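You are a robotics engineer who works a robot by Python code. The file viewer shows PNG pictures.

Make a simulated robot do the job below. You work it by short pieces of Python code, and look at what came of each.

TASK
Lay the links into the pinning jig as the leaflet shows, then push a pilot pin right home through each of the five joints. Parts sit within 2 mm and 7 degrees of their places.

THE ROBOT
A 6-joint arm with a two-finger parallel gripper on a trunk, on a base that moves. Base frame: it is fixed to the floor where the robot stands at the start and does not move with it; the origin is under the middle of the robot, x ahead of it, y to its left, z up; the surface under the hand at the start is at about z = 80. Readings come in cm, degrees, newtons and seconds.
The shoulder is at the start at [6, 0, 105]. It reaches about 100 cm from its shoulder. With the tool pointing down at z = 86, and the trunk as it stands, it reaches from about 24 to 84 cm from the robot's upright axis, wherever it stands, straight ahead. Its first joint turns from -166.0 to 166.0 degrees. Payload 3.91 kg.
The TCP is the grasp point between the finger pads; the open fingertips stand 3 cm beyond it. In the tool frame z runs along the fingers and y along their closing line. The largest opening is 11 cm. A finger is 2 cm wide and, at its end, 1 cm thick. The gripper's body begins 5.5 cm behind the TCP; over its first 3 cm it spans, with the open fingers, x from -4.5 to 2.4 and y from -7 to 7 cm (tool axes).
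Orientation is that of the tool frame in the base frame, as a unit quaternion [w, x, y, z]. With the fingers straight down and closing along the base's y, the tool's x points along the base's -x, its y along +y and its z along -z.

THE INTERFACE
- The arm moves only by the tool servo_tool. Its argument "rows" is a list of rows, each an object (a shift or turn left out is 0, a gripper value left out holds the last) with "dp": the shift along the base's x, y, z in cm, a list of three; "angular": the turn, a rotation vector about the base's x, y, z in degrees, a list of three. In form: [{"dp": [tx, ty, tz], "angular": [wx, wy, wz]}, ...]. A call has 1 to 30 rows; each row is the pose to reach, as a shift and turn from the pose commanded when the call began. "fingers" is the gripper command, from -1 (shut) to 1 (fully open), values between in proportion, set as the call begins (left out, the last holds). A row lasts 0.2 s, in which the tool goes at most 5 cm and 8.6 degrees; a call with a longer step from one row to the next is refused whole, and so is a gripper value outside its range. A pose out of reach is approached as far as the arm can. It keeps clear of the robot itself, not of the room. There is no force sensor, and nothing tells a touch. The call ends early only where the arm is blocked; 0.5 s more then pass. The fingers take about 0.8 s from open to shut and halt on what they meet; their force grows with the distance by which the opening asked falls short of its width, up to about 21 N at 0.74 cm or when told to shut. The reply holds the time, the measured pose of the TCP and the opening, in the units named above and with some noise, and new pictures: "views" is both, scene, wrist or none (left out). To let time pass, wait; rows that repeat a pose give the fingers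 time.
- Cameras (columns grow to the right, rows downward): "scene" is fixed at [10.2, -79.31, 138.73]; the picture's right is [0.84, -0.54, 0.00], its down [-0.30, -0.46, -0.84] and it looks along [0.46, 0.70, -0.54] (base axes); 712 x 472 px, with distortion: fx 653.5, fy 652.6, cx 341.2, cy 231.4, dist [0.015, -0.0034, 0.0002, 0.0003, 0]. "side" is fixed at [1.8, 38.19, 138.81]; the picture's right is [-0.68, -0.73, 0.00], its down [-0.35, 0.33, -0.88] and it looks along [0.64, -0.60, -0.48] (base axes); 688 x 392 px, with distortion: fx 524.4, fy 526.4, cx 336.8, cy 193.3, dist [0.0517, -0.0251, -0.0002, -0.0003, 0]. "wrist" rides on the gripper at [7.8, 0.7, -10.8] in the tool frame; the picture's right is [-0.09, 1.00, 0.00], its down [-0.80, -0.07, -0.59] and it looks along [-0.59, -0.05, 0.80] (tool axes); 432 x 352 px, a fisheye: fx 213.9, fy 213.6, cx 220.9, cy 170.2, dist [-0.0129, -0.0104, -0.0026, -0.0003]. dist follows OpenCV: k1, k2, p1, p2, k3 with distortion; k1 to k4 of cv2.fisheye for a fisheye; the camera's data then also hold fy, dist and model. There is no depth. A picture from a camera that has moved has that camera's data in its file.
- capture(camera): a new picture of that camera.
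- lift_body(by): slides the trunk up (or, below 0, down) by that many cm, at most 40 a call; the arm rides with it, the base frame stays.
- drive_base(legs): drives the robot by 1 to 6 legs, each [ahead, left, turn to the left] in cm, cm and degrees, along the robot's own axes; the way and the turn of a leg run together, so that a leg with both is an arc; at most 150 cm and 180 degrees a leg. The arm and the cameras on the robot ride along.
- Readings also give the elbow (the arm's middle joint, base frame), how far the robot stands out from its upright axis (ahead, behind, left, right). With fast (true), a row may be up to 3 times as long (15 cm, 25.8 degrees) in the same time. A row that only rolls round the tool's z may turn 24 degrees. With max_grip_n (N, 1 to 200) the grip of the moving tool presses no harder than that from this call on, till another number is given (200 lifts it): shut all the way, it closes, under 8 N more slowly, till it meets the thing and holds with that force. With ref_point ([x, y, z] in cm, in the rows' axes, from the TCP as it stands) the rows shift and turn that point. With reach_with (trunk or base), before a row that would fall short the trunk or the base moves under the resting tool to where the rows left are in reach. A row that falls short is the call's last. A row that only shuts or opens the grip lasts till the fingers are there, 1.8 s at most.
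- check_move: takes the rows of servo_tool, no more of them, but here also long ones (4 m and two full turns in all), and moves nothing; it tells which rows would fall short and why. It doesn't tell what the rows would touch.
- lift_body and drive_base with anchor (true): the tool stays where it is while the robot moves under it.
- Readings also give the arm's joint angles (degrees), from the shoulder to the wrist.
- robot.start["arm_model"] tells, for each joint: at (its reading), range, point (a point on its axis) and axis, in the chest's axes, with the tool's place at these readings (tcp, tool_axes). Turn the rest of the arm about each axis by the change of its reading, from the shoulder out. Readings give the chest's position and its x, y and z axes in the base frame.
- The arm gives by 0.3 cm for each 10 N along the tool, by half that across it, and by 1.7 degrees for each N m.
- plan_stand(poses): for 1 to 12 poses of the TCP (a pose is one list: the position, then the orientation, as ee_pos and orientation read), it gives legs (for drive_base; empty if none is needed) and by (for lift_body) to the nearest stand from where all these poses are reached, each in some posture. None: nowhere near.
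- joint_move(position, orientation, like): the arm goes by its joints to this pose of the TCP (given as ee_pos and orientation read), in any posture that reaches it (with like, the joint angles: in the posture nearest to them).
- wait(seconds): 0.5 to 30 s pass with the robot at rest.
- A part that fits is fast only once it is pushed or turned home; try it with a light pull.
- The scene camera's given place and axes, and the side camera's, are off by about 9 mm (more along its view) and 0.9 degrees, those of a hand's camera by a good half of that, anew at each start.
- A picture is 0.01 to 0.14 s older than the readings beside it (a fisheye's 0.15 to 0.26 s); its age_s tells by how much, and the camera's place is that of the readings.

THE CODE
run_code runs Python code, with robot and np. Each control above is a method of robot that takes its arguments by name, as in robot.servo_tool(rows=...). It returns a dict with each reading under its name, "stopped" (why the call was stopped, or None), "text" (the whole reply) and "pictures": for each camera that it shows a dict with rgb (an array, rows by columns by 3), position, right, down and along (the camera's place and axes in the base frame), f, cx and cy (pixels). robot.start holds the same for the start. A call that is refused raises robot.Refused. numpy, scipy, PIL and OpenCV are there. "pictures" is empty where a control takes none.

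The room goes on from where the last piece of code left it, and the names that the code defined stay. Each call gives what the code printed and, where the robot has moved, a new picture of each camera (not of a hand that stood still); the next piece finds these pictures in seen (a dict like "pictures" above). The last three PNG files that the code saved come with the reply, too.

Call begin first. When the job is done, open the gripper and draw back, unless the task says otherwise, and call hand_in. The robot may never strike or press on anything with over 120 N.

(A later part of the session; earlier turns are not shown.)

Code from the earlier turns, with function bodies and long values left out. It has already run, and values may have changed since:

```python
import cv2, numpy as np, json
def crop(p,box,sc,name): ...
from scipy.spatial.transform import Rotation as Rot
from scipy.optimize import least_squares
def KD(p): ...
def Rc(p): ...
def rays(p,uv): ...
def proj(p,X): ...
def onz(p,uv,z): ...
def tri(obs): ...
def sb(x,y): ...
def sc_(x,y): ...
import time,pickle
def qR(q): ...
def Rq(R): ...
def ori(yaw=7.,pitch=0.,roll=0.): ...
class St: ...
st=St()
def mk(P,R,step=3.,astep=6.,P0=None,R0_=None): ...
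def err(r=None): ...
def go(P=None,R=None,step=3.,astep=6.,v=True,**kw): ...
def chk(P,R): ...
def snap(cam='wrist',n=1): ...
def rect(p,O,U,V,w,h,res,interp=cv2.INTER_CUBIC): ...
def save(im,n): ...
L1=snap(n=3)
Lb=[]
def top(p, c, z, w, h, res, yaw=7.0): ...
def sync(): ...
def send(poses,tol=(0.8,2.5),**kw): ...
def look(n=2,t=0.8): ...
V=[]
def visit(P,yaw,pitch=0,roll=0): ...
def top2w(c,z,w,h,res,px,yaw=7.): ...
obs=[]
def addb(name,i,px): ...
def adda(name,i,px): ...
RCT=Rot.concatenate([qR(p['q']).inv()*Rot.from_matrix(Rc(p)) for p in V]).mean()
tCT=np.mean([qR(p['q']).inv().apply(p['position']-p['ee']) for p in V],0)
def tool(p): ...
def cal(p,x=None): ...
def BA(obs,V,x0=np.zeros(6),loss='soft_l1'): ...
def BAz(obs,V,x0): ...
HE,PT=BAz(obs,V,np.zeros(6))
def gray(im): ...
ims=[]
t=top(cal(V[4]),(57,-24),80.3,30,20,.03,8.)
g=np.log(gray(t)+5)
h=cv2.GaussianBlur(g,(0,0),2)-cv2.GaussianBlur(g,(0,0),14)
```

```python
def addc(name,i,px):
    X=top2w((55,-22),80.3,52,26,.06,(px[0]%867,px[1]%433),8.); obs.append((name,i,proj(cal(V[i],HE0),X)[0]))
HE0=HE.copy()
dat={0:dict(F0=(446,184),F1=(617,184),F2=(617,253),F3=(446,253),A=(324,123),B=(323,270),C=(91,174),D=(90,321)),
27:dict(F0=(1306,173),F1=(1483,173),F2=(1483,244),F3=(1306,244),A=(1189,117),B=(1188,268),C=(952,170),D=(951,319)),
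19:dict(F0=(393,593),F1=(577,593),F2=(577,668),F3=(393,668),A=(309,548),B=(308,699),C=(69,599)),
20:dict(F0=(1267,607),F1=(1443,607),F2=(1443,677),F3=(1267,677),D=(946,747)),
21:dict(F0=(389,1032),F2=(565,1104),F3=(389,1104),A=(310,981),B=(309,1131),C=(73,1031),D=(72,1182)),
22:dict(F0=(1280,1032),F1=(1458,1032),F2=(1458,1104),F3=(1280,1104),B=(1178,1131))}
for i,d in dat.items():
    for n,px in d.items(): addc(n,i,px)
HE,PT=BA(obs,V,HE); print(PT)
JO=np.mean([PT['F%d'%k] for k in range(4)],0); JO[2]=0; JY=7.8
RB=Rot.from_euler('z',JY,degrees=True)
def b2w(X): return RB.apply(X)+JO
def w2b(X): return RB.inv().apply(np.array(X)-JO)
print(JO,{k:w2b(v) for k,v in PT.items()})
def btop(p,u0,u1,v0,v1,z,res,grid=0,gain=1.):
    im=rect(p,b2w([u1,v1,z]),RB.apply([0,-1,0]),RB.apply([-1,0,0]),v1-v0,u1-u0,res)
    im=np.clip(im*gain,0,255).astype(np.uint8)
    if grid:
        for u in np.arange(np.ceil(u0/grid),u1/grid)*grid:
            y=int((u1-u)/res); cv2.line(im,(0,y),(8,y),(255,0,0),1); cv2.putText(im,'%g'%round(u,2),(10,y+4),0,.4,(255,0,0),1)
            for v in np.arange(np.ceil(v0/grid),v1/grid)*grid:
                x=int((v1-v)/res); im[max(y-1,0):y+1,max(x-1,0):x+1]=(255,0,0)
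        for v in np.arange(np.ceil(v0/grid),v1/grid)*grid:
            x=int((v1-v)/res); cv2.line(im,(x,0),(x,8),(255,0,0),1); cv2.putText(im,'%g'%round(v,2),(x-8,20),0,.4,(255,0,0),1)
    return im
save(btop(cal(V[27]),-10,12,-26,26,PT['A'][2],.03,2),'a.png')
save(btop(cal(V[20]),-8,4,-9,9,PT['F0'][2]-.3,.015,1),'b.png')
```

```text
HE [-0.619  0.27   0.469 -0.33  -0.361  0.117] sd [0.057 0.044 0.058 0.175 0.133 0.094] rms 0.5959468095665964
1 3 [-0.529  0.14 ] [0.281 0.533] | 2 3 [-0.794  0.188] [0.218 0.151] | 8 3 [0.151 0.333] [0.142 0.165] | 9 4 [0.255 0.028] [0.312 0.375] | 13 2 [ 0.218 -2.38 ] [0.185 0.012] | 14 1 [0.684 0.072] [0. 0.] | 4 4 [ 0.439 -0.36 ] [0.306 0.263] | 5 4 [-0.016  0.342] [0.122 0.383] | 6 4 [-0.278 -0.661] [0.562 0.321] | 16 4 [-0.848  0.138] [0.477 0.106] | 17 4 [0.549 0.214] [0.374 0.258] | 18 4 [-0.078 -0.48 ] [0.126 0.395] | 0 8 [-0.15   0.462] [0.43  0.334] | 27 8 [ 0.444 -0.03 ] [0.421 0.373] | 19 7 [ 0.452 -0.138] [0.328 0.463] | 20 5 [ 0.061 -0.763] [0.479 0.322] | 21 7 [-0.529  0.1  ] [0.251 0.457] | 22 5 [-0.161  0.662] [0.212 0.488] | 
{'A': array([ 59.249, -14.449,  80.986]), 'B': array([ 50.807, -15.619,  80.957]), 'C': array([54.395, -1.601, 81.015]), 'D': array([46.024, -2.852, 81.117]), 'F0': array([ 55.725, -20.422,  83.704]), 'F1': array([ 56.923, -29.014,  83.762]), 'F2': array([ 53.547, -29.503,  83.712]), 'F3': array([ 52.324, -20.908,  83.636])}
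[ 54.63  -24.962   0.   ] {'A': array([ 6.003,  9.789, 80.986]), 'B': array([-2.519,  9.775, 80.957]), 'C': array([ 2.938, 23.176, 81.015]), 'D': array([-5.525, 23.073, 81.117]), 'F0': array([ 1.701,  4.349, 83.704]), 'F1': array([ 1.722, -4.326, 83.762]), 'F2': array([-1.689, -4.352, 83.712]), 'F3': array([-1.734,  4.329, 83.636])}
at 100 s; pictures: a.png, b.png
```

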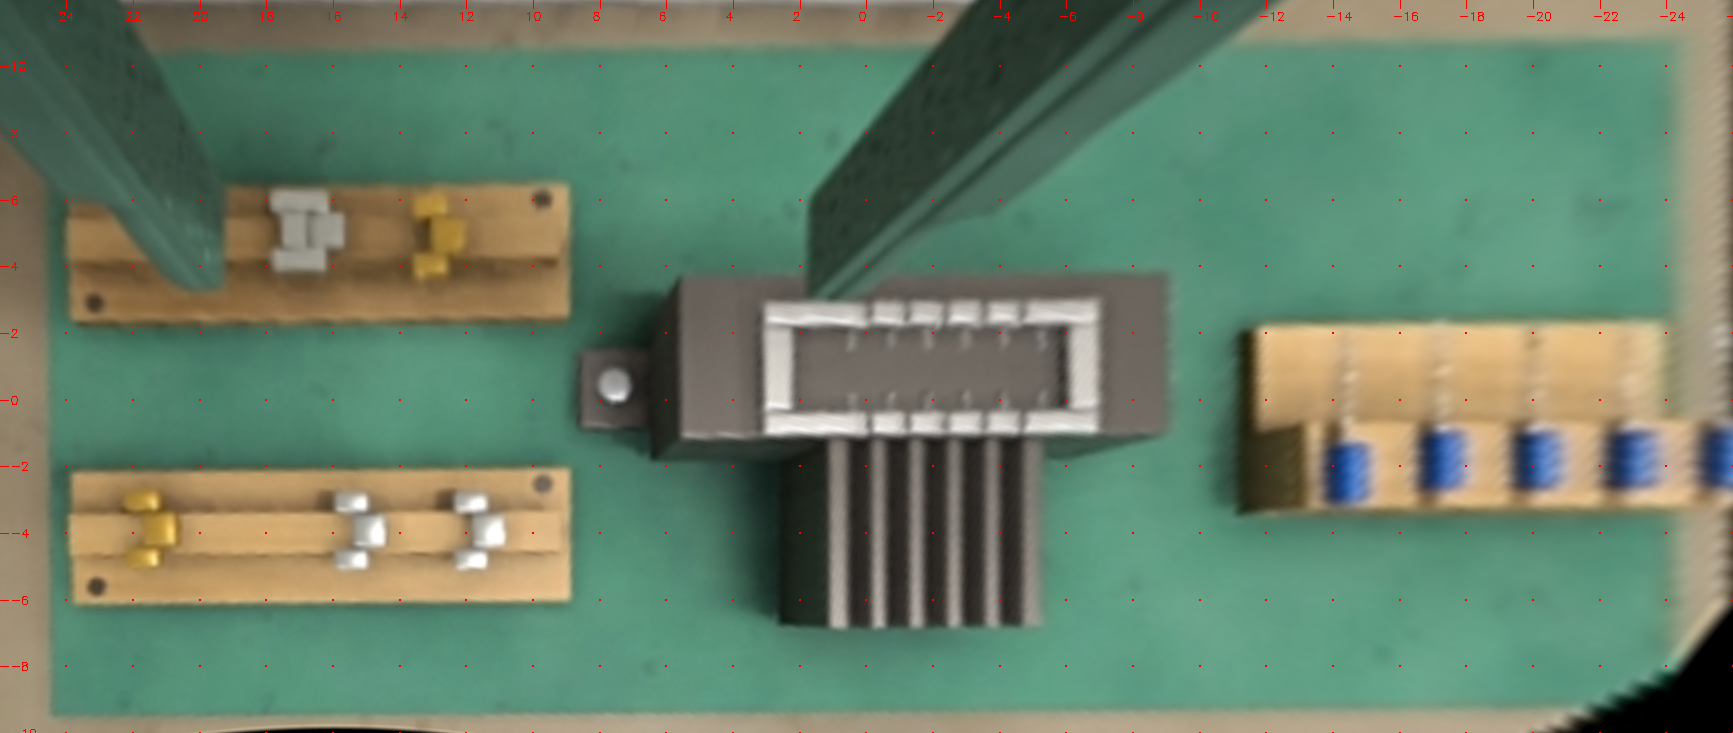

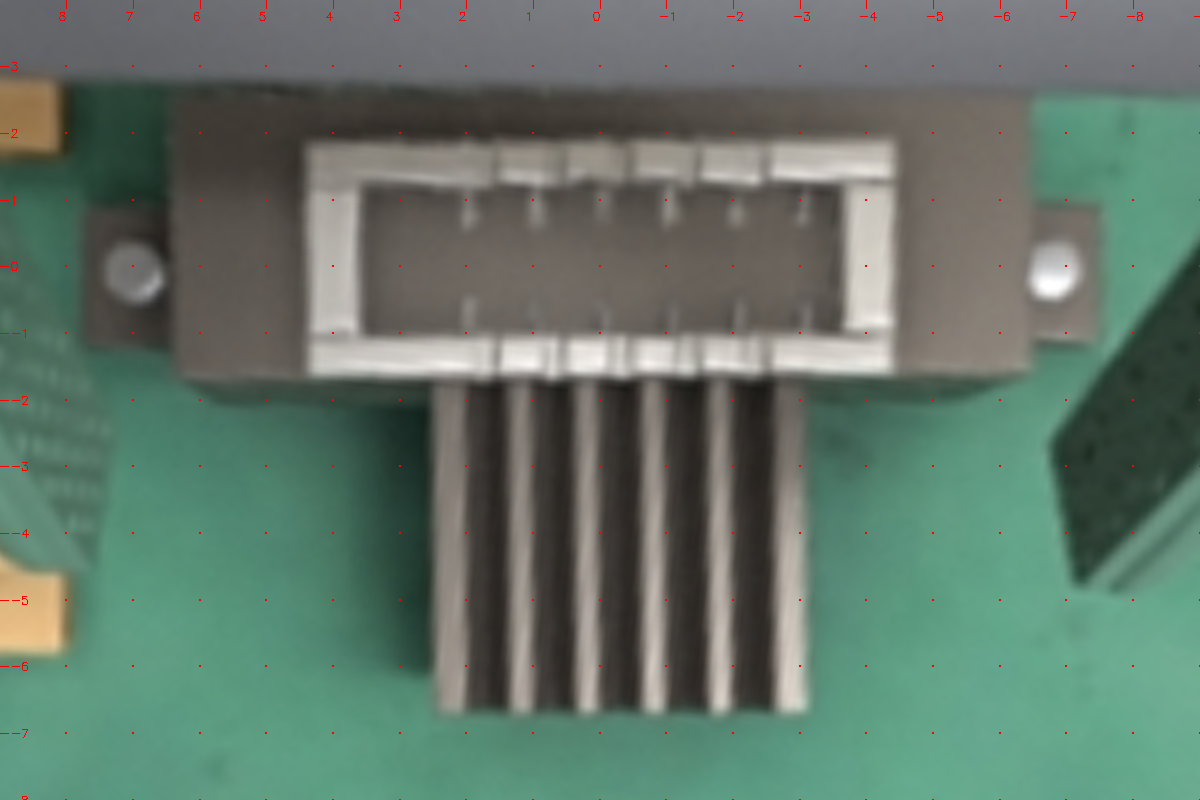

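```python
def B(u,v,z): return b2w([u,v,z])
visit(B(2,-8,88),JY)
visit(B(2,-17,86.5),JY)
visit(B(-2,-21,86.5),JY)
visit(B(-2,-18,87),JY+90)
visit(B(-2,-9,88),JY+90)
visit(B(-4,-1,87.5),JY+90)
visit(B(-3,0,87.5),JY)
visit(B(-4,-1,87.5),JY-90)
visit(B(-2,-17,87),JY-90)
visit(B(0,-10,92),JY-45)
visit(B(0,0,92),JY)
pickle.dump(V,open('V.pkl','wb'))
save(np.vstack([btop(cal(V[i]),-5,4,-27,-9,82.0,.018,1) for i in (29,31,36)]),'a.png')
```

```text
28 [57.69, -32.71, 88.14] 7.8 0 [-0.007 -0.094  0.14 ] [-0.244  0.213  0.11 ] [-0.4, 56.8, -33.7]
29 [59.02, -41.64, 86.85] 7.8 0 [ 0.102 -0.107  0.35 ] [-0.13   0.221  0.11 ] [-0.3, 63.8, -40.1]
30 [55.66, -46.21, 86.48] 7.8 0 [ 0.162 -0.171 -0.02 ] [-0.13   0.221  0.11 ] [-0.4, 64.1, -45.0]
31 [55.21, -43.15, 87.17] 97.8 0 [ 0.119 -0.083  0.17 ] [-0.075 -0.086 -0.096] [-0.1, 61.1, -133.0]
32 [53.94, -34.39, 88.07] 97.8 0 [ 0.07 -0.24  0.07] [-0.075 -0.086 -0.096] [-0.2, 53.8, -126.8]
33 [50.64, -26.62, 87.89] 97.8 0 [-0.162 -0.125  0.39 ] [-0.075 -0.086 -0.096] [-0.2, 45.6, -121.0]
34 [51.64, -25.38, 87.67] 7.8 0 [-0.017 -0.011  0.17 ] [-0.114 -0.008 -0.004] [-0.1, 45.8, -29.6]
35 [50.62, -26.55, 87.64] -82.2 0 [-0.182 -0.055  0.14 ] [ 0.215  0.421 -0.01 ] [0.1, 46.4, 58.6]
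36 [54.8, -42.01, 86.99] -82.2 0 [-0.155  0.066 -0.01 ] [ 0.399  0.108 -0.096] [0.1, 60.1, 47.2]
37 [55.9, -34.95, 92.11] -37.2 0 [-0.087 -0.081  0.11 ] [-0.108  0.399  0.221] [-0.2, 61.1, 8.3]
38 [54.73, -25.08, 92.18] 7.8 0 [ 0.1   -0.118  0.18 ] [-0.26   0.442  0.224] [-0.4, 54.2, -28.1]
at 131 s; pictures: scene, wrist, side, a.png
```

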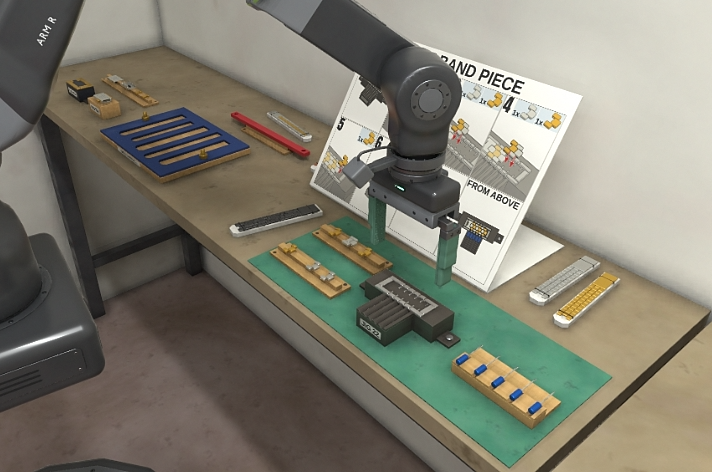

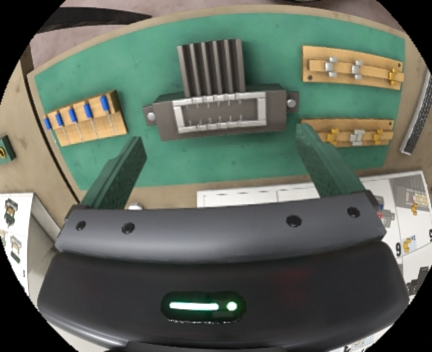

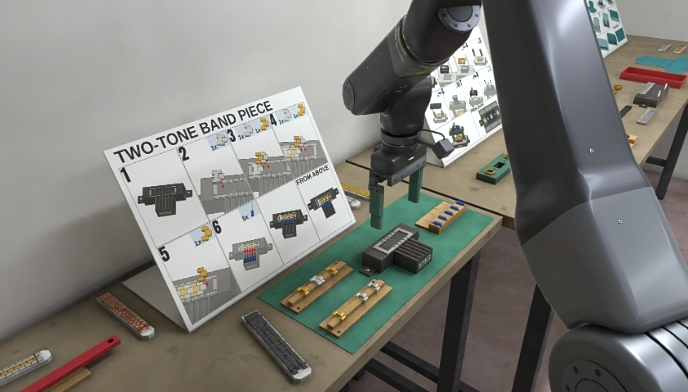

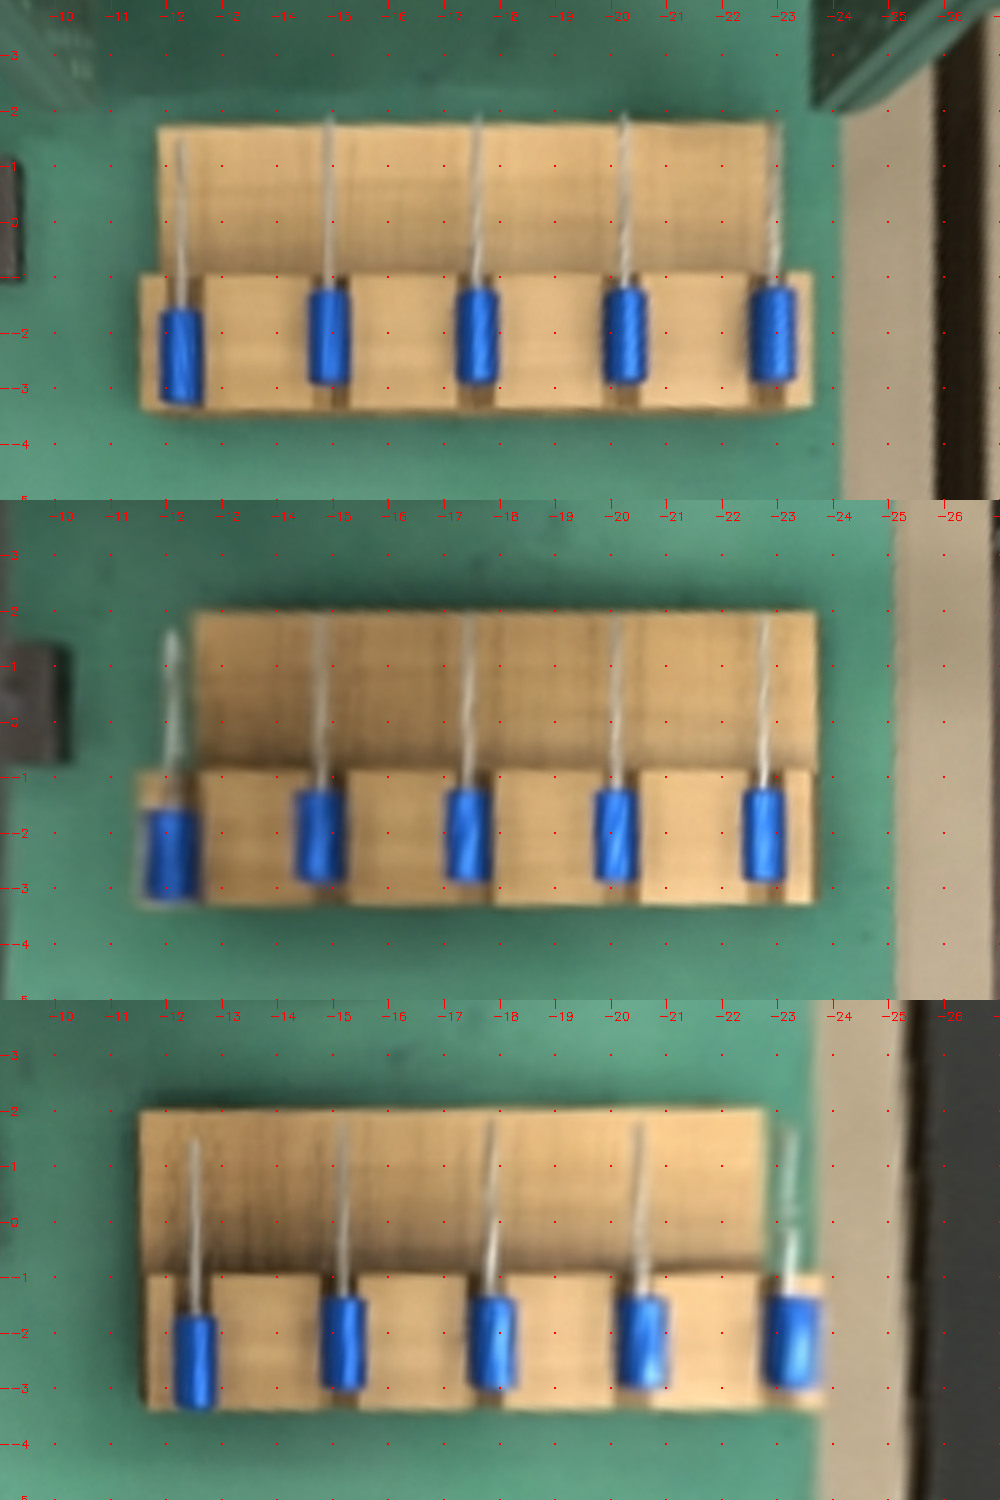

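```python
def grip(w,n=5,**kw):
    f=float(np.clip(w/5.5-1,-1,1)); r=send([(st.P,st.R)]*n,fingers=f,**kw); return r
go(B(9,2,90),ori(JY))
FV=[]
for w in (11,6,3.5,2.2,0.7,0):
    grip(w); p=look(3); FV.append(p); print(w,st.r['width'])
def tcam(p):
    # calibrated camera expressed in the tool frame
    q=dict(p); q['position']=tCT+HE[:3]; M=(RCT*Rot.from_rotvec(np.radians(HE[3:6]))).as_matrix(); q['right'],q['down'],q['along']=M.T; return q
def drawpts(p,X,box,sc,lines=(),col=(255,0,0),im=None):
    x0,y0,x1,y1=box
    if im is None: im=cv2.resize(np.ascontiguousarray(p['rgb'][y0:y1,x0:x1]),None,fx=sc,fy=sc,interpolation=cv2.INTER_CUBIC)
    f=lambda X:((proj(p,X)-[x0,y0]+.5)*sc-.5)
    if len(X):
        for a in f(X): cv2.circle(im,tuple(int(round(v*16)) for v in a),24,col,-1,cv2.LINE_AA,4)
    for a,b in lines:
        q=f(np.linspace(a,b,12)); cv2.polylines(im,[np.round(q*16).astype(np.int32)],False,col,1,cv2.LINE_AA,4)
    return im
ims=[]
for p in FV[2:]:
    w=p['w']/2
    X=[[x,s*(w+t),z] for s in(-1,1) for t in (0,1) for x in(-1,1) for z in (3,0)]
    ims.append(drawpts(tcam(p),X,(160,90,290,215),6))
save(np.vstack([np.hstack(ims[:2]),np.hstack(ims[2:])]),'a.png')
```

```text
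at [63.44, -21.49, 90.23] err [0.165 0.269 0.23 ] [-0.382  0.548  0.224] w 11.02 t 131.7
11 11.02
6 5.95
3.5 3.45
2.2 2.19
0.7 0.78
0 0.0
at 146 s; pictures: scene, wrist, side, a.png
```

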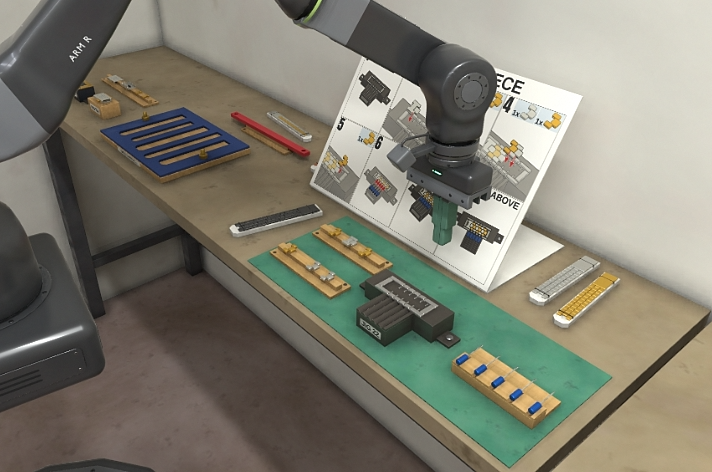

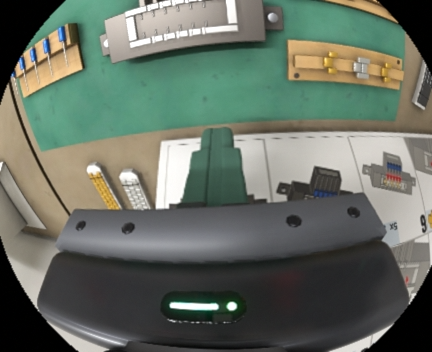

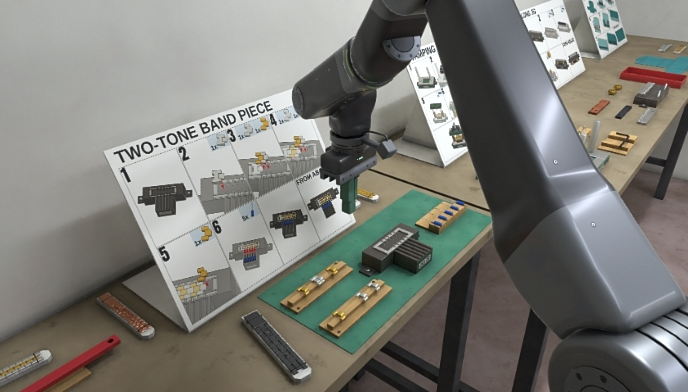

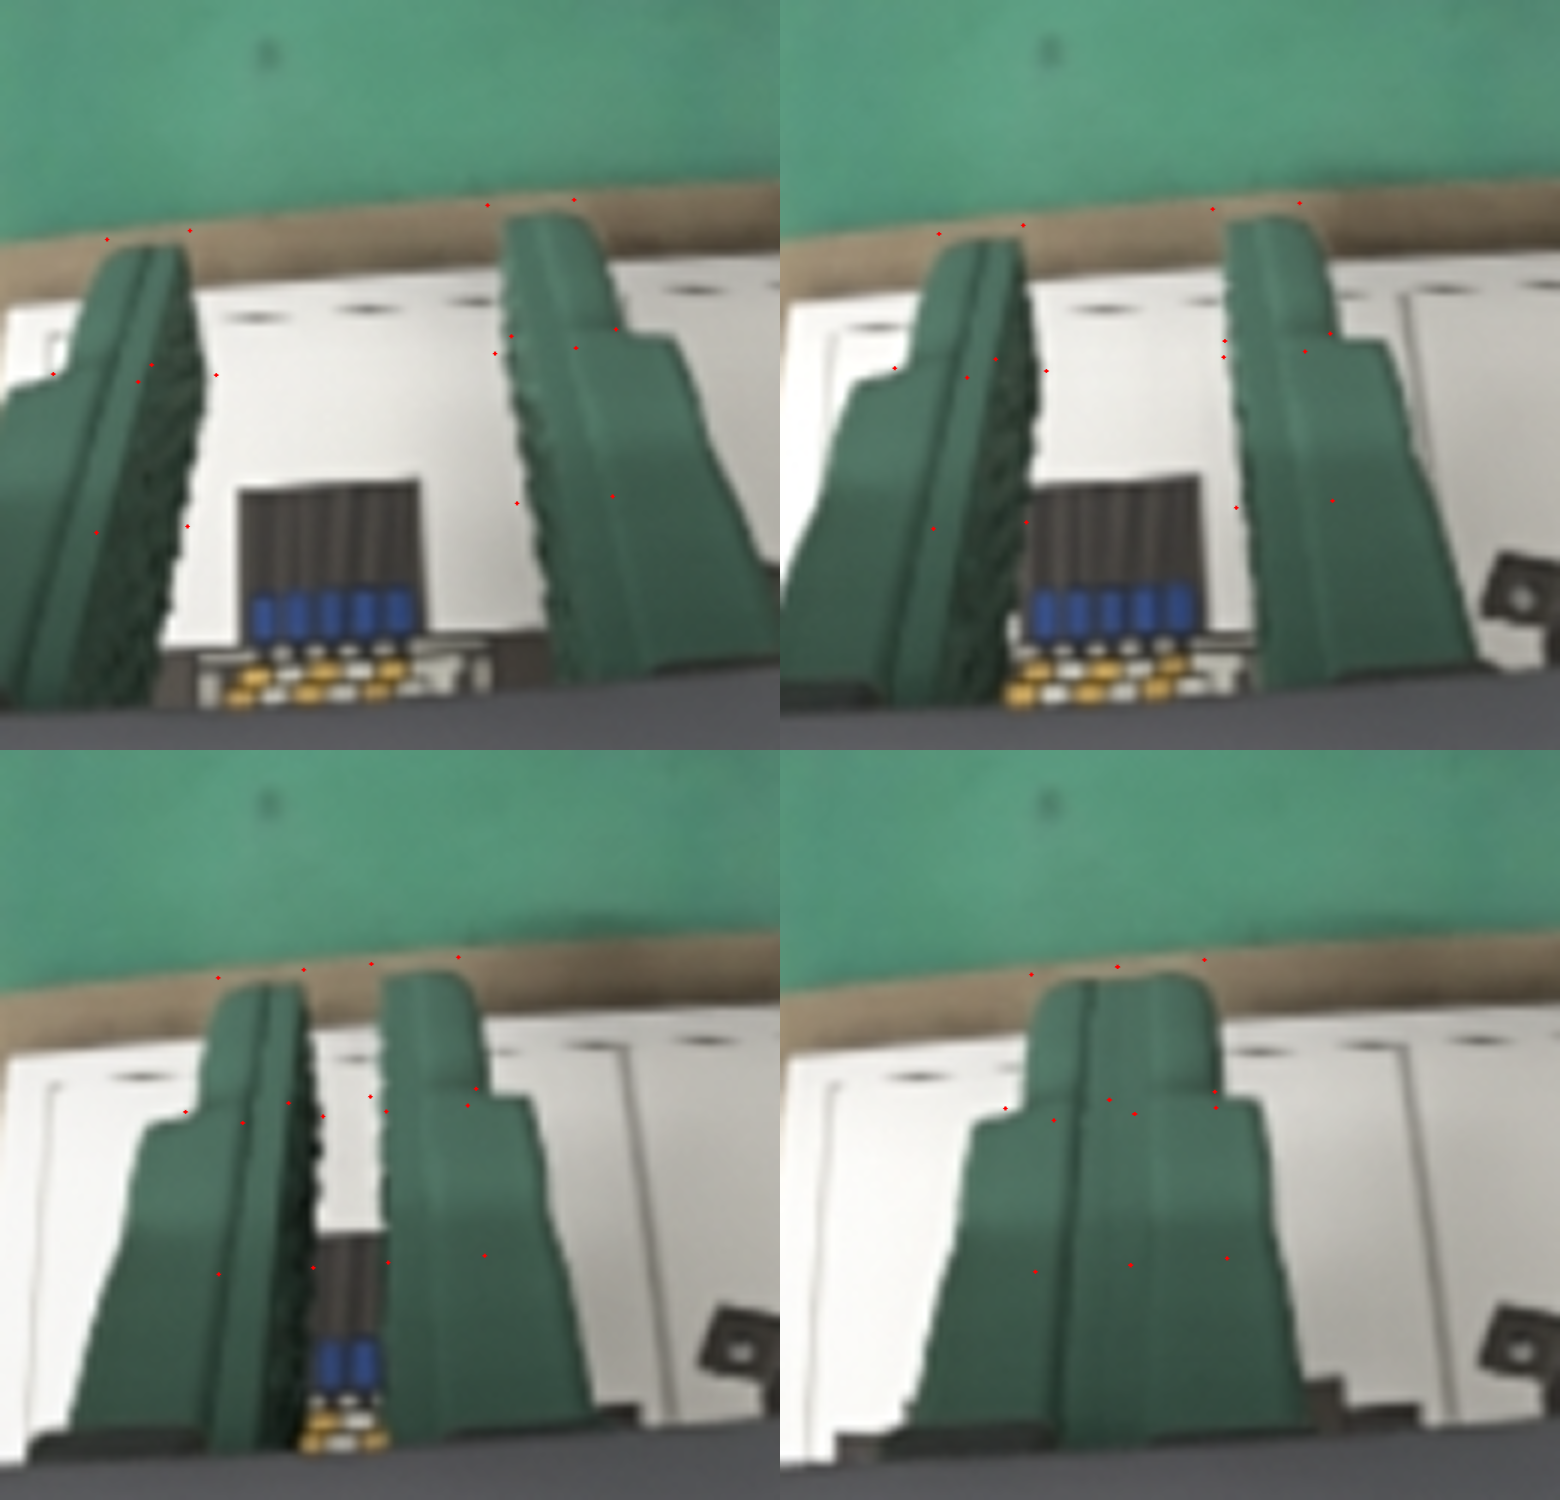

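```python
from scipy.ndimage import map_coordinates, gaussian_filter1d
import scipy.sparse as sp
M=dict(mat_y=0.,mat_z=80.3,mat_u1=10.7,mat_u0=-9.55,mat_v1=24.75,mat_v0=-24.9,
 pf_y=0.,pf_z=80.97,pf_u1=6.45,pf_u0=2.48,pf_v1=23.85,pf_v0=8.9,
 pn_y=0.,pn_z=80.97,pn_u1=-2.07,pn_u0=-6.07,pn_v1=23.8,pn_v0=8.87,
 jig_y=0.,jb_z=83.35,jb_u1=2.42,jb_u0=-1.7,jb_v1=6.4,jb_v0=-6.42,
 fr_z=83.65,fr_u1=1.72,fr_u0=-1.72,fr_v1=4.34,fr_v0=-4.34,
 gb_z=83.35,gb_v1=2.48,gb_v0=-3.12,
 tb_z=80.75,tb_u1=1.17,tb_u0=-1.17,tb_v1=8.6,tb_v0=-8.6,
 pt_y=0.,pb_z=80.7,pb_u1=2.2,pb_v1=-11.6,pb_v0=-23.65,pk_z=82.1,pk_u0=-3.35,pk_v1=-11.6,pk_v0=-23.65)
CEN=dict(mat=(0,0),pf=(4.5,16.4),pn=(-4,16.4),jig=(0,0),pt=(-1,-17.6))
# (object, offset key, z key, spans along the edge, silhouette only)
E=[('mat','mat_u1','mat_z',[(-24,24)],0),('mat','mat_u0','mat_z',[(-24,24)],0),('mat','mat_v1','mat_z',[(-9,10)],0),('mat','mat_v0','mat_z',[(-9,10)],0),
('pf','pf_u1','pf_z',[(9.3,23.4)],1),('pf','pf_u0','pf_z',[(9.3,23.4)],1),('pf','pf_v1','pf_z',[(2.8,6.1)],1),('pf','pf_v0','pf_z',[(2.8,6.1)],1),
('pn','pn_u1','pn_z',[(9.3,23.4)],1),('pn','pn_u0','pn_z',[(9.3,23.4)],1),('pn','pn_v1','pn_z',[(-5.7,-2.4)],1),('pn','pn_v0','pn_z',[(-5.7,-2.4)],1),
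('jig','jb_u1','jb_z',[(-6.1,6.1)],1),('jig','jb_u0','jb_z',[(-6.1,-4.7),(4.7,6.1)],1),('jig','jb_v1','jb_z',[(-1.4,2.1)],1),('jig','jb_v0','jb_z',[(-1.4,2.1)],1),
('jig','fr_u1','fr_z',[(-4.1,-3),(2,4.1)],1),('jig','fr_u0','fr_z',[(-4.1,-3.4),(2.8,4.1)],1),('jig','fr_v1','fr_z',[(-1.45,1.45)],1),('jig','fr_v0','fr_z',[(-1.45,1.45)],1),
('jig','gb_v1','gb_z',[(-6.3,-2.3)],1),('jig','gb_v0','gb_z',[(-6.3,-2.3)],1),
('jig','tb_u1','tb_z',[(6.9,8.3),(-8.3,-6.9)],1),('jig','tb_u0','tb_z',[(6.9,8.3),(-8.3,-6.9)],1),('jig','tb_v1','tb_z',[(-.9,.9)],1),('jig','tb_v0','tb_z',[(-.9,.9)],1),
('pt','pb_u1','pb_z',[(-23.3,-12)],1),('pt','pb_v1','pb_z',[(-.5,1.9)],1),('pt','pb_v0','pb_z',[(-.5,1.9)],1),('pt','pk_u0','pk_z',[(-14.4,-13),(-17,-15.7),(-19.7,-18.3),(-22.3,-21)],1),('pt','pk_v1','pk_z',[(-3.1,-1.2)],1),('pt','pk_v0','pk_z',[(-3.1,-1.2)],1)]
ES=[np.concatenate([np.arange(a,b+1e-6,.6 if e[0]=='mat' else .3) for a,b in e[3]]) for e in E]
def epts(M,k,s):
    o,ok,zk,_,_=E[k]; c=CEN[o]; a=np.radians(M[o+'_y']); off=np.full(len(s),M[ok])
    u,v=(off,s) if ok[-2]=='u' else (s,off)
    u=u-c[0];v=v-c[1]
    return np.c_[c[0]+u*np.cos(a)-v*np.sin(a),c[1]+u*np.sin(a)+v*np.cos(a),np.full(len(s),M[zk])]
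def boxes(M):
    return [((M['jb_u0'],M['jb_v0'],80),(M['jb_u1'],M['jb_v1'],M['jb_z'])),((-6.7,M['gb_v0'],80),(-1.7,M['gb_v1'],M['gb_z'])),((M['fr_u0'],M['fr_v0'],80),(M['fr_u1'],M['fr_v1'],M['fr_z'])),
     ((3.85,9.3,80),(5.15,23.5,81.9)),((-4.7,9.3,80),(-3.4,23.5,81.9)),((M['pk_u0'],M['pk_v0'],80),(-.9,M['pk_v1'],M['pk_z']))]+XB
XB=[((uc-1.15,vc-1.1,81.7),(uc+1.15,vc+1.1,82.3)) for uc,vc in ((4.5,20.4),(4.5,16.7),(4.5,13),(-4.05,21.3),(-4.05,15.2),(-4.05,11.9))]+[((-3.4,vc-.4,82),(-1.1,vc+.4,82.7)) for vc in (-12.3,-14.95,-17.6,-20.3,-22.95)]
def hit(o,X,lo,hi,tmax=.995):
    d=X-o; d[np.abs(d)<1e-9]=1e-9
    t1=(np.array(lo)-o)/d;t2=(np.array(hi)-o)/d
    tn=np.minimum(t1,t2).max(1);tf=np.maximum(t1,t2).min(1)
    return (tn<tf)&(tn<tmax)&(tf>0)
def gmask(p,held=None):
    m=np.zeros((352,432),np.uint8); c=tcam(p); w=p['w']/2
    cv2.fillPoly(m,[np.array([[40,250],[66,200],[200,204],[300,199],[380,186],[400,240],[432,352],[0,352]])],1)
    for s_ in(-1,1):
        for za,zb,t in((3,0,1.05),(0.5,-3,1.6),(-3,-6,1.8)):
            X=[[x,s_*(w+tt),z] for tt in (0,t) for x in(-1.05,1.05) for z in (za,zb)]
            cv2.fillConvexPoly(m,cv2.convexHull(np.round(proj(c,X)).astype(np.int32)),1)
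    if held is not None:
        X=[[x,y,z] for x in held[0] for y in held[1] for z in held[2]]
        cv2.fillConvexPoly(m,cv2.convexHull(np.round(proj(c,X)).astype(np.int32)),1)
    yy,xx=np.mgrid[:352,:432]; m[np.hypot(xx-220.9,yy-170.2)>212]=1; m[:1]=1;m[:,:1]=1;m[:,-1:]=1
    return cv2.dilate(m,cv2.getStructuringElement(cv2.MORPH_ELLIPSE,(11,11)))
def bcam(p,d=np.zeros(6),he=None):
    # calibrated camera in the bench frame; d = correction of the tool pose (bench axes, about the TCP)
    he=HE if he is None else he
    if 'T' not in p: t,R=tool(p); p['T']=(w2b(t),(RB.inv()*R).as_matrix())
    t,R=p['T']; R=cv2.Rodrigues(np.radians(d[3:6]))[0]@R; t=t+d[:3]
    q=dict(p); q['position']=t+R@(tCT+he[:3]); Mx=R@RCTm@cv2.Rodrigues(np.radians(he[3:6]))[0]; q['right'],q['down'],q['along']=Mx.T; q['tP']=t;q['tR']=R
    return q
RCTm=RCT.as_matrix()
def measure(p,c,M,rng=3.,held=None,skip=()):
    m=gmask(p,held); out=[]; o=c['position']; ts=np.arange(-rng-1.5,rng+1.51,.25); bx=boxes(M)
    if 'spl' not in p:
        from scipy.ndimage import spline_filter
        p['spl']=[spline_filter(p['rgbf'][...,k].astype(float)) for k in range(3)]
    for k,e in enumerate(E):
        if e[1] in skip: continue
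        s_=ES[k]; X=epts(M,k,s_); ax=0 if e[1][-2]=='u' else 1; sg=1 if e[1][-1]=='1' else -1
        ok=((X-o)@c['along']>2)
        if e[4]: ok&=(o[ax]-X[:,ax])*sg<0.3
        for lo,hi in bx:
            for sh in (0,.25,-.25):
                Y=X.copy();Y[:,ax]+=sh*sg
                if sh<0 and hi[2]<=X[0,2]+.4 and e[0]=='jig' and e[1][:2]!='tb': continue
                if e[1][:2] in('jb','gb','fr') and hi[2]>83: continue
                ok&=~hit(o,Y,lo,hi)
        uv=proj(c,X); ok&=(uv[:,0]>0)&(uv[:,0]<431)&(uv[:,1]>0)&(uv[:,1]<351)
        if not ok.any(): continue
        ok[ok]=m[uv[ok,1].round().astype(int),uv[ok,0].round().astype(int)]==0
        if not ok.any(): continue
        s_=s_[ok];uv=uv[ok]; t=proj(c,epts(M,k,s_+.01))-uv; t/=np.linalg.norm(t,axis=1)[:,None]; n=np.c_[-t[:,1],t[:,0]]
        G=uv[:,None,None]+n[:,None,None]*ts[None,:,None,None]+t[:,None,None]*np.array([-1,0,1.])[None,None,:,None]
        pr=np.stack([map_coordinates(a,[G[...,1],G[...,0]],order=3,prefilter=False,mode='nearest').mean(2) for a in p['spl']],-1)
        g=gaussian_filter1d(pr,2.,axis=1,order=1)*4
        mag=np.linalg.norm(g,axis=2) if e[1][:2]=='fr' else np.abs(g[...,0]-g[...,1])*2+0*g[...,2]
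        if e[1][:2]!='fr': mag=np.linalg.norm(g,axis=2)*.7+mag*.3
        mg=mag*np.exp(-(ts/(1.5*rng))**2/2); j=mg[:,5:-5].argmax(1)+5; ii=np.arange(len(j))
        a,b,cc=mag[ii,j-2],mag[ii,j],mag[ii,j+2]; den=a-2*b+cc
        good=(b>5)&(den<-1e-3)&(j>5)&(j<len(ts)-6)
        off=ts[j]+np.clip(.5*.5*(a-cc)/np.minimum(den,-1e-3),-.5,.5)
        if good.any(): out.append((k,s_[good],(uv+n*off[:,None])[good],n[good]))
    return out
def eres(c,M,ms):
    if not ms: return np.zeros(0)
    X=np.concatenate([epts(M,k,s_) for k,s_,_,_ in ms])
    return ((proj(c,X)-np.concatenate([a[2] for a in ms]))*np.concatenate([a[3] for a in ms])).sum(1)
def showms(p,c,ms,sc=3):
    im=cv2.resize(p['rgb'][:230],None,fx=sc,fy=sc,interpolation=cv2.INTER_CUBIC); r=eres(c,M,ms)
    for a,e in zip(np.concatenate([a[2] for a in ms]),r):
        cv2.circle(im,tuple(int(v) for v in np.round((a+.5)*sc-.5)),1,(255,0,0) if abs(e)>.6 else (255,255,0),-1)
    return im
ims=[]
for i in (38,6,13,29):
    c=bcam(V[i]); ms=measure(V[i],c,M); ims.append(showms(V[i],c,ms,2)); print({E[a[0]][1]:round(float(np.median(eres(c,M,[a]))),1) for a in ms})
save(np.vstack([np.hstack(ims[:2]),np.hstack(ims[2:])]),'a.png')
```

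```text
{'mat_u1': -2.0, 'mat_u0': -0.9, 'mat_v1': 0.9, 'mat_v0': -0.9, 'pf_u1': 1.3, 'pf_v1': 0.2, 'pn_u1': 1.3, 'pn_v1': -0.1, 'jb_u1': -1.5, 'jb_v1': 0.7, 'jb_v0': -1.0, 'fr_u1': 0.4, 'fr_v1': -0.1, 'fr_v0': 0.1, 'gb_v1': -0.1, 'gb_v0': 0.0, 'tb_u1': 1.5, 'tb_v1': 0.5, 'tb_v0': -0.5, 'pb_u1': -1.8, 'pb_v0': -1.2}
{'mat_u1': -3.1, 'mat_u0': -0.6, 'pf_u1': -0.3, 'pn_u0': -0.2, 'jb_u1': -1.7, 'jb_u0': 0.1, 'jb_v1': 0.9, 'jb_v0': 0.3, 'fr_u1': 0.4, 'fr_u0': 0.2, 'fr_v1': 0.8, 'gb_v1': 0.8, 'tb_v1': 1.5}
{'mat_u1': -3.1, 'mat_u0': 1.4, 'mat_v1': 0.7, 'pf_u1': 0.3, 'pf_u0': 0.8, 'pf_v0': -1.6, 'pn_u0': 0.8, 'pn_v1': -0.2, 'pn_v0': -1.6, 'tb_u0': -2.2}
{'mat_u1': -2.8, 'mat_v0': -1.5, 'pf_u1': -0.0, 'jb_u1': -1.3, 'fr_u1': 0.1, 'tb_u1': 1.9, 'pb_u1': -1.5, 'pb_v1': 1.1, 'pb_v0': -0.2}
at 146 s; pictures: a.png
```

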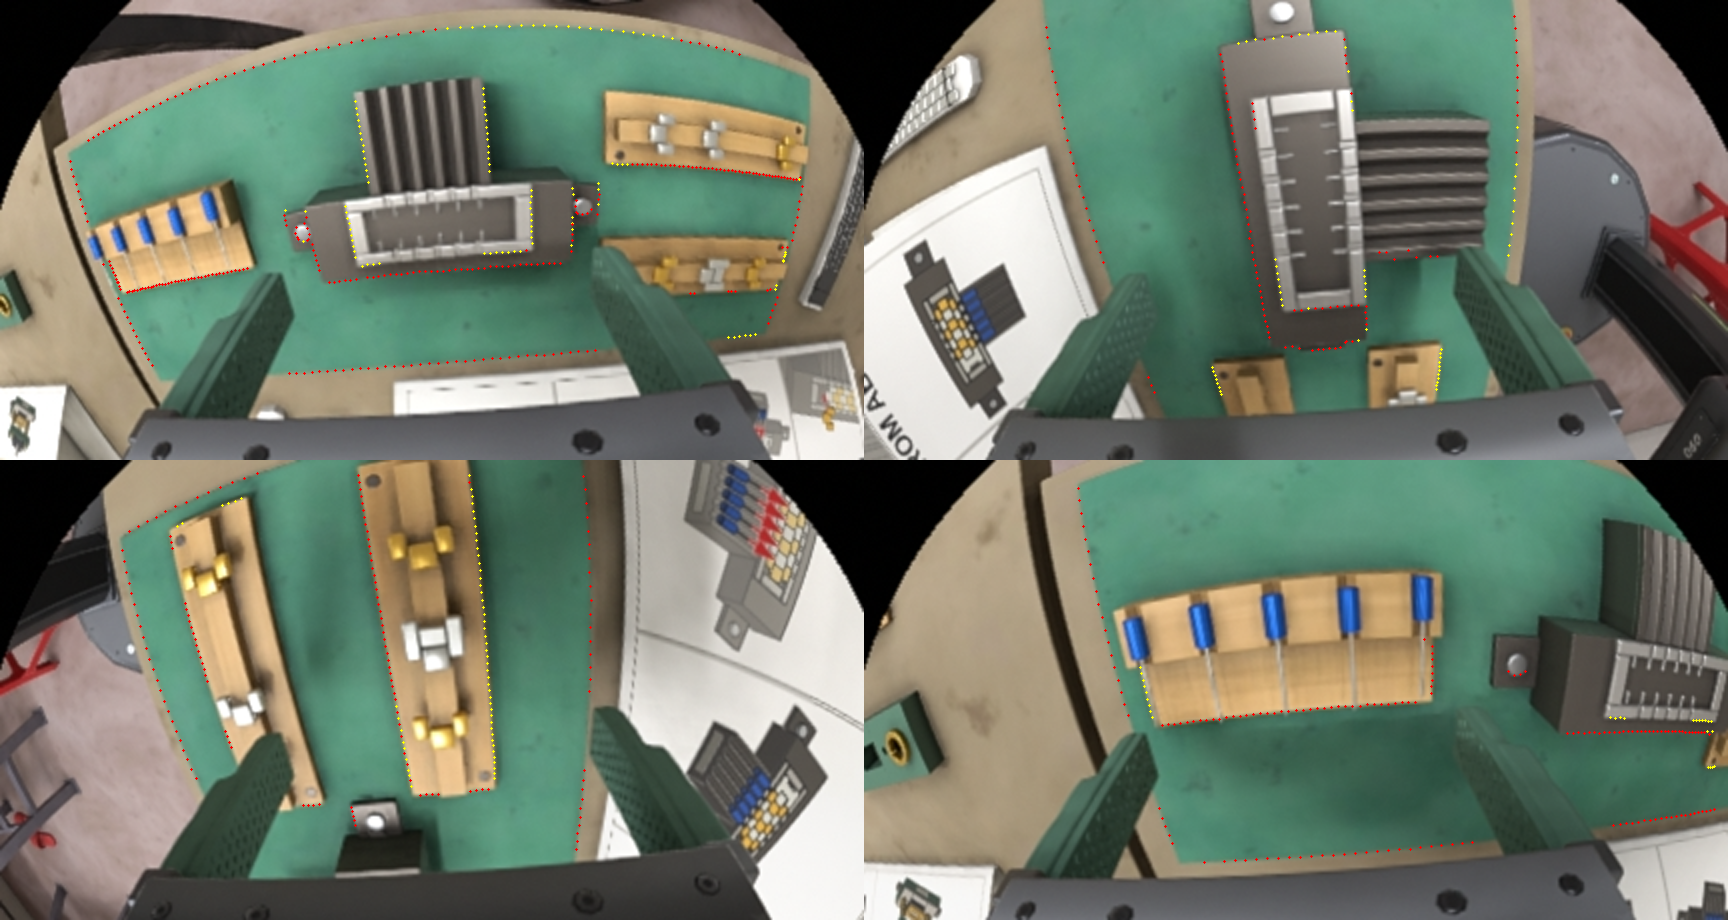

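```python
M['mat_u1']=11.0;M['jb_u1']=2.52;M['pb_u1']=2.35
E_skip=('tb_u1','tb_u0','tb_v1','tb_v0')
Ds=np.zeros((len(V),6))
def fullBA(V,MS,M,HE,Ds,extra=None):
    keys=[k for k in M if k[:2]!='tb']; nk=len(keys); m0=np.array([M[k] for k in keys])
    x=np.r_[HE,m0,Ds.ravel()]; N=len(x)
    def rv(i,x):
        Mm=dict(M);Mm.update(zip(keys,x[6:6+nk])); d=x[6+nk+6*i:12+nk+6*i]
        return eres(bcam(V[i],d,x[:6]),Mm,MS[i])
    for it in range(4):
        H=np.zeros((N,N));g=np.zeros(N);al=[]
        for i in range(len(V)):
            r=rv(i,x); used={k for a in MS[i] for k in (E[a[0]][1],E[a[0]][2],E[a[0]][0]+'_y')}
            idx=list(range(6))+[6+j for j,k in enumerate(keys) if k in used]+list(range(6+nk+6*i,12+nk+6*i))
            J=np.zeros((len(r),len(idx)))
            for a,j in enumerate(idx):
                y=x.copy();y[j]+=1e-4;J[:,a]=(rv(i,y)-r)/1e-4
            w=1/(1+(r/(.4 if it else .8))**2)/.6**2
            H[np.ix_(idx,idx)]+=J.T@(J*w[:,None]); g[idx]+=J.T@(r*w); al.append(r)
            ii=np.arange(6+nk+6*i,12+nk+6*i); sg=np.array([.07]*3+[.1]*3); pr=np.r_[(w2b(V[i]['ee'])-V[i]['T'][0])*.5,0,0,0]
            H[ii,ii]+=1/sg**2; g[ii]+=(x[ii]-pr)/sg**2
        ii=np.arange(6,6+nk); H[ii,ii]+=1/.3**2; g[ii]+=(x[ii]-m0)/.3**2
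        x=x-np.linalg.solve(H,g)
    sd=np.sqrt(np.diag(np.linalg.inv(H))); al=np.concatenate(al)
    print('mad',np.median(np.abs(al))*1.48,'n',len(al),'HE',x[:6],sd[:6])
    Mm=dict(M);Mm.update(zip(keys,x[6:6+nk]))
    return Mm,x[:6],x[6+nk:].reshape(-1,6),dict(zip(keys,sd[6:6+nk]))
for rng in (3.5,2.5,1.5):
    MS=[measure(p,bcam(p,d),M,rng,skip=E_skip) for p,d in zip(V,Ds)]
    M,HE,Ds,sd=fullBA(V,MS,M,HE,Ds)
print({k:(round(M[k],3),round(sd[k],3)) for k in sd})
print('D std',Ds.std(0)); 
ee=np.array([w2b(p['ee'])-p['T'][0] for p in V]); cm=np.array([w2b(p['cmdP'])-p['T'][0] for p in V])
print('true-ee',(Ds[:,:3]-ee).std(0),'true-cmd',(Ds[:,:3]-cm).std(0),(Ds[:,:3]-cm).mean(0))
print(np.c_[np.arange(len(V)),Ds,Ds[:,:3]-ee])
```

```text
mad 0.12027248979798387 n 8989 HE [-0.661  0.182  0.581 -0.111 -0.11   0.025] [0.018 0.016 0.057 0.031 0.036 0.043]
mad 0.10722507339673965 n 8947 HE [-0.661  0.176  0.601 -0.107 -0.075 -0.025] [0.018 0.016 0.057 0.03  0.036 0.043]
mad 0.10701453870540065 n 9041 HE [-0.66   0.175  0.607 -0.112 -0.069 -0.029] [0.018 0.016 0.057 0.03  0.035 0.043]
{'mat_y': (np.float64(0.507), np.float64(0.049)), 'mat_z': (np.float64(80.202), np.float64(0.058)), 'mat_u1': (np.float64(11.024), np.float64(0.021)), 'mat_u0': (np.float64(-9.449), np.float64(0.017)), 'mat_v1': (np.float64(24.919), np.float64(0.027)), 'mat_v0': (np.float64(-25.071), np.float64(0.035)), 'pf_y': (np.float64(0.497), np.float64(0.062)), 'pf_z': (np.float64(80.807), np.float64(0.059)), 'pf_u1': (np.float64(6.369), np.float64(0.021)), 'pf_u0': (np.float64(2.39), np.float64(0.019)), 'pf_v1': (np.float64(23.93), np.float64(0.029)), 'pf_v0': (np.float64(8.954), np.float64(0.017)), 'pn_y': (np.float64(0.545), np.float64(0.054)), 'pn_z': (np.float64(80.781), np.float64(0.059)), 'pn_u1':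 (np.float64(-2.136), np.float64(0.018)), 'pn_u0': (np.float64(-6.113), np.float64(0.019)), 'pn_v1': (np.float64(23.865), np.float64(0.028)), 'pn_v0': (np.float64(8.88), np.float64(0.017)), 'jig_y': (np.float64(0.495), np.float64(0.057)), 'jb_z': (np.float64(83.187), np.float64(0.057)), 'jb_u1': (np.float64(2.612), np.float64(0.016)), 'jb_u0': (np.float64(-1.668), np.float64(0.017)), 'jb_v1': (np.float64(6.412), np.float64(0.017)), 'jb_v0': (np.float64(-6.541), np.float64(0.02)), 'fr_z': (np.float64(83.539), np.float64(0.057)), 'fr_u1': (np.float64(1.708), np.float64(0.016)), 'fr_u0': (np.float64(-1.655), np.float64(0.017)), 'fr_v1': (np.float64(4.292), np.float64(0.016)), 'fr_v0': (np.float64(-4.343), np.float64(0.019)), 'gb_z': (np.float64(83.229), np.float64(0.058)), 'gb_v1': (np.float64(2.472), np.float64(0.016)), 'gb_v0': (np.float64(-3.104), np.float64(0.018)), 'pt_y': (np.float64(0.528), np.float64(0.07)), 'pb_z': (np.float64(80.821), np.float64(0.061)), 'pb_u1': (np.float64(2.288), np.float64(0.025)), 'pb_v1': (np.float64(-11.626), np.float64(0.033)), 'pb_v0': (np.float64(-23.593), np.float64(0.038)), 'pk_z': (np.float64(81.982), np.float64(0.151)), 'pk_u0': (np.float64(-3.32), np.float64(0.026)), 'pk_v1': (np.float64(-11.6), np.float64(0.3)), 'pk_v0': (np.float64(-23.65), np.float64(0.3))}
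D std [0.051 0.058 0.073 0.04  0.039 0.091]
true-ee [0.064 0.051 0.055] true-cmd [0.097 0.132 0.099] [-0.014  0.06   0.15 ]
[[ 0.     0.014 -0.019  0.208  0.031 -0.001 -0.079  0.099  0.051 -0.011]
 [ 1.    -0.076 -0.056  0.187 -0.073  0.014  0.066  0.064  0.039  0.031]
 [ 2.    -0.    -0.103 -0.04   0.009  0.012 -0.061 -0.046 -0.017  0.152]
 [ 3.     0.    -0.112  0.008 -0.119  0.005 -0.012 -0.023  0.03  -0.006]
 [ 4.    -0.009  0.026 -0.008  0.061 -0.033 -0.023 -0.129  0.013  0.003]
 [ 5.     0.055  0.043 -0.045 -0.007 -0.016 -0.06  -0.058 -0.08   0.052]
 [ 6.     0.028 -0.082  0.004 -0.042  0.047  0.032  0.034 -0.018  0.053]
 [ 7.    -0.064 -0.01   0.078 -0.054  0.056  0.052 -0.018 -0.009 -0.01 ]
 [ 8.    -0.083  0.017  0.025  0.028  0.008 -0.004  0.08   0.14   0.03 ]
 [ 9.    -0.073 -0.018 -0.061 -0.032  0.024  0.098 -0.087  0.072 -0.029]
 [10.     0.042 -0.037  0.089  0.017  0.022  0.008 -0.1    0.051  0.019]
 [11.     0.075  0.013  0.124  0.004 -0.017 -0.029  0.006 -0.026  0.062]
 [12.     0.034  0.013  0.083  0.042 -0.049  0.057 -0.077  0.014  0.116]
 [13.    -0.024  0.124 -0.134  0.034 -0.01   0.051 -0.014  0.036 -0.06 ]
 [14.     0.021 -0.083  0.027 -0.005 -0.018  0.049  0.009 -0.019  0.012]
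 [15.     0.02   0.025 -0.068 -0.008  0.05   0.01  -0.036  0.016 -0.012]
 [16.    -0.009 -0.044  0.005 -0.024  0.059  0.05  -0.004  0.037  0.022]
 [17.     0.099 -0.037 -0.019 -0.072 -0.018  0.051  0.004  0.017 -0.028]
 [18.     0.016 -0.006 -0.042 -0.018 -0.023  0.045 -0.045 -0.096  0.03 ]
 [19.    -0.079  0.06  -0.044  0.038 -0.095 -0.1    0.064 -0.059 -0.008]
 [20.     0.038 -0.054  0.022 -0.019  0.019  0.074 -0.094 -0.035 -0.056]
 [21.    -0.009 -0.142 -0.052 -0.012 -0.078  0.013 -0.05   0.072 -0.113]
 [22.     0.022 -0.023  0.012  0.062  0.065 -0.081 -0.007  0.085  0.059]
 [23.    -0.011  0.062 -0.165  0.009  0.009 -0.047  0.051 -0.015 -0.042]
 [24.    -0.071  0.031 -0.035  0.045 -0.023 -0.015  0.078  0.093 -0.093]
 [25.     0.121 -0.121 -0.055 -0.091 -0.005  0.024 -0.054  0.02  -0.054]
 [26.    -0.05   0.012 -0.044 -0.013  0.029 -0.052 -0.039 -0.123 -0.025]
 [27.     0.014  0.003 -0.045  0.027  0.022 -0.123  0.008  0.016  0.021]
 [28.     0.097 -0.035 -0.043  0.008 -0.029 -0.003  0.032 -0.01   0.004]
 [29.     0.069 -0.021  0.049 -0.009  0.035 -0.032  0.03   0.034 -0.052]
 [30.    -0.026 -0.144 -0.008  0.027  0.057 -0.029 -0.032  0.069  0.088]
 [31.    -0.037  0.023  0.07   0.002 -0.029  0.033  0.006  0.042 -0.027]
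 [32.     0.009 -0.044  0.017 -0.054 -0.02   0.141 -0.042  0.033 -0.031]
 [33.     0.027  0.03  -0.065 -0.038 -0.073  0.028  0.047  0.052 -0.116]
 [34.     0.017  0.006  0.01  -0.034 -0.016 -0.018  0.043  0.059 -0.033]
 [35.     0.062 -0.064 -0.044 -0.015 -0.053  0.067  0.158  0.036  0.019]
 [36.     0.051  0.014  0.003  0.02  -0.     0.049  0.002  0.047  0.017]
 [37.     0.017  0.054  0.008  0.001 -0.058  0.122 -0.1    0.044 -0.022]
 [38.     0.044 -0.027  0.014 -0.024 -0.042 -0.433 -0.135  0.021  0.016]]
at 146 s; pictures: none, as the robot has not moved
```

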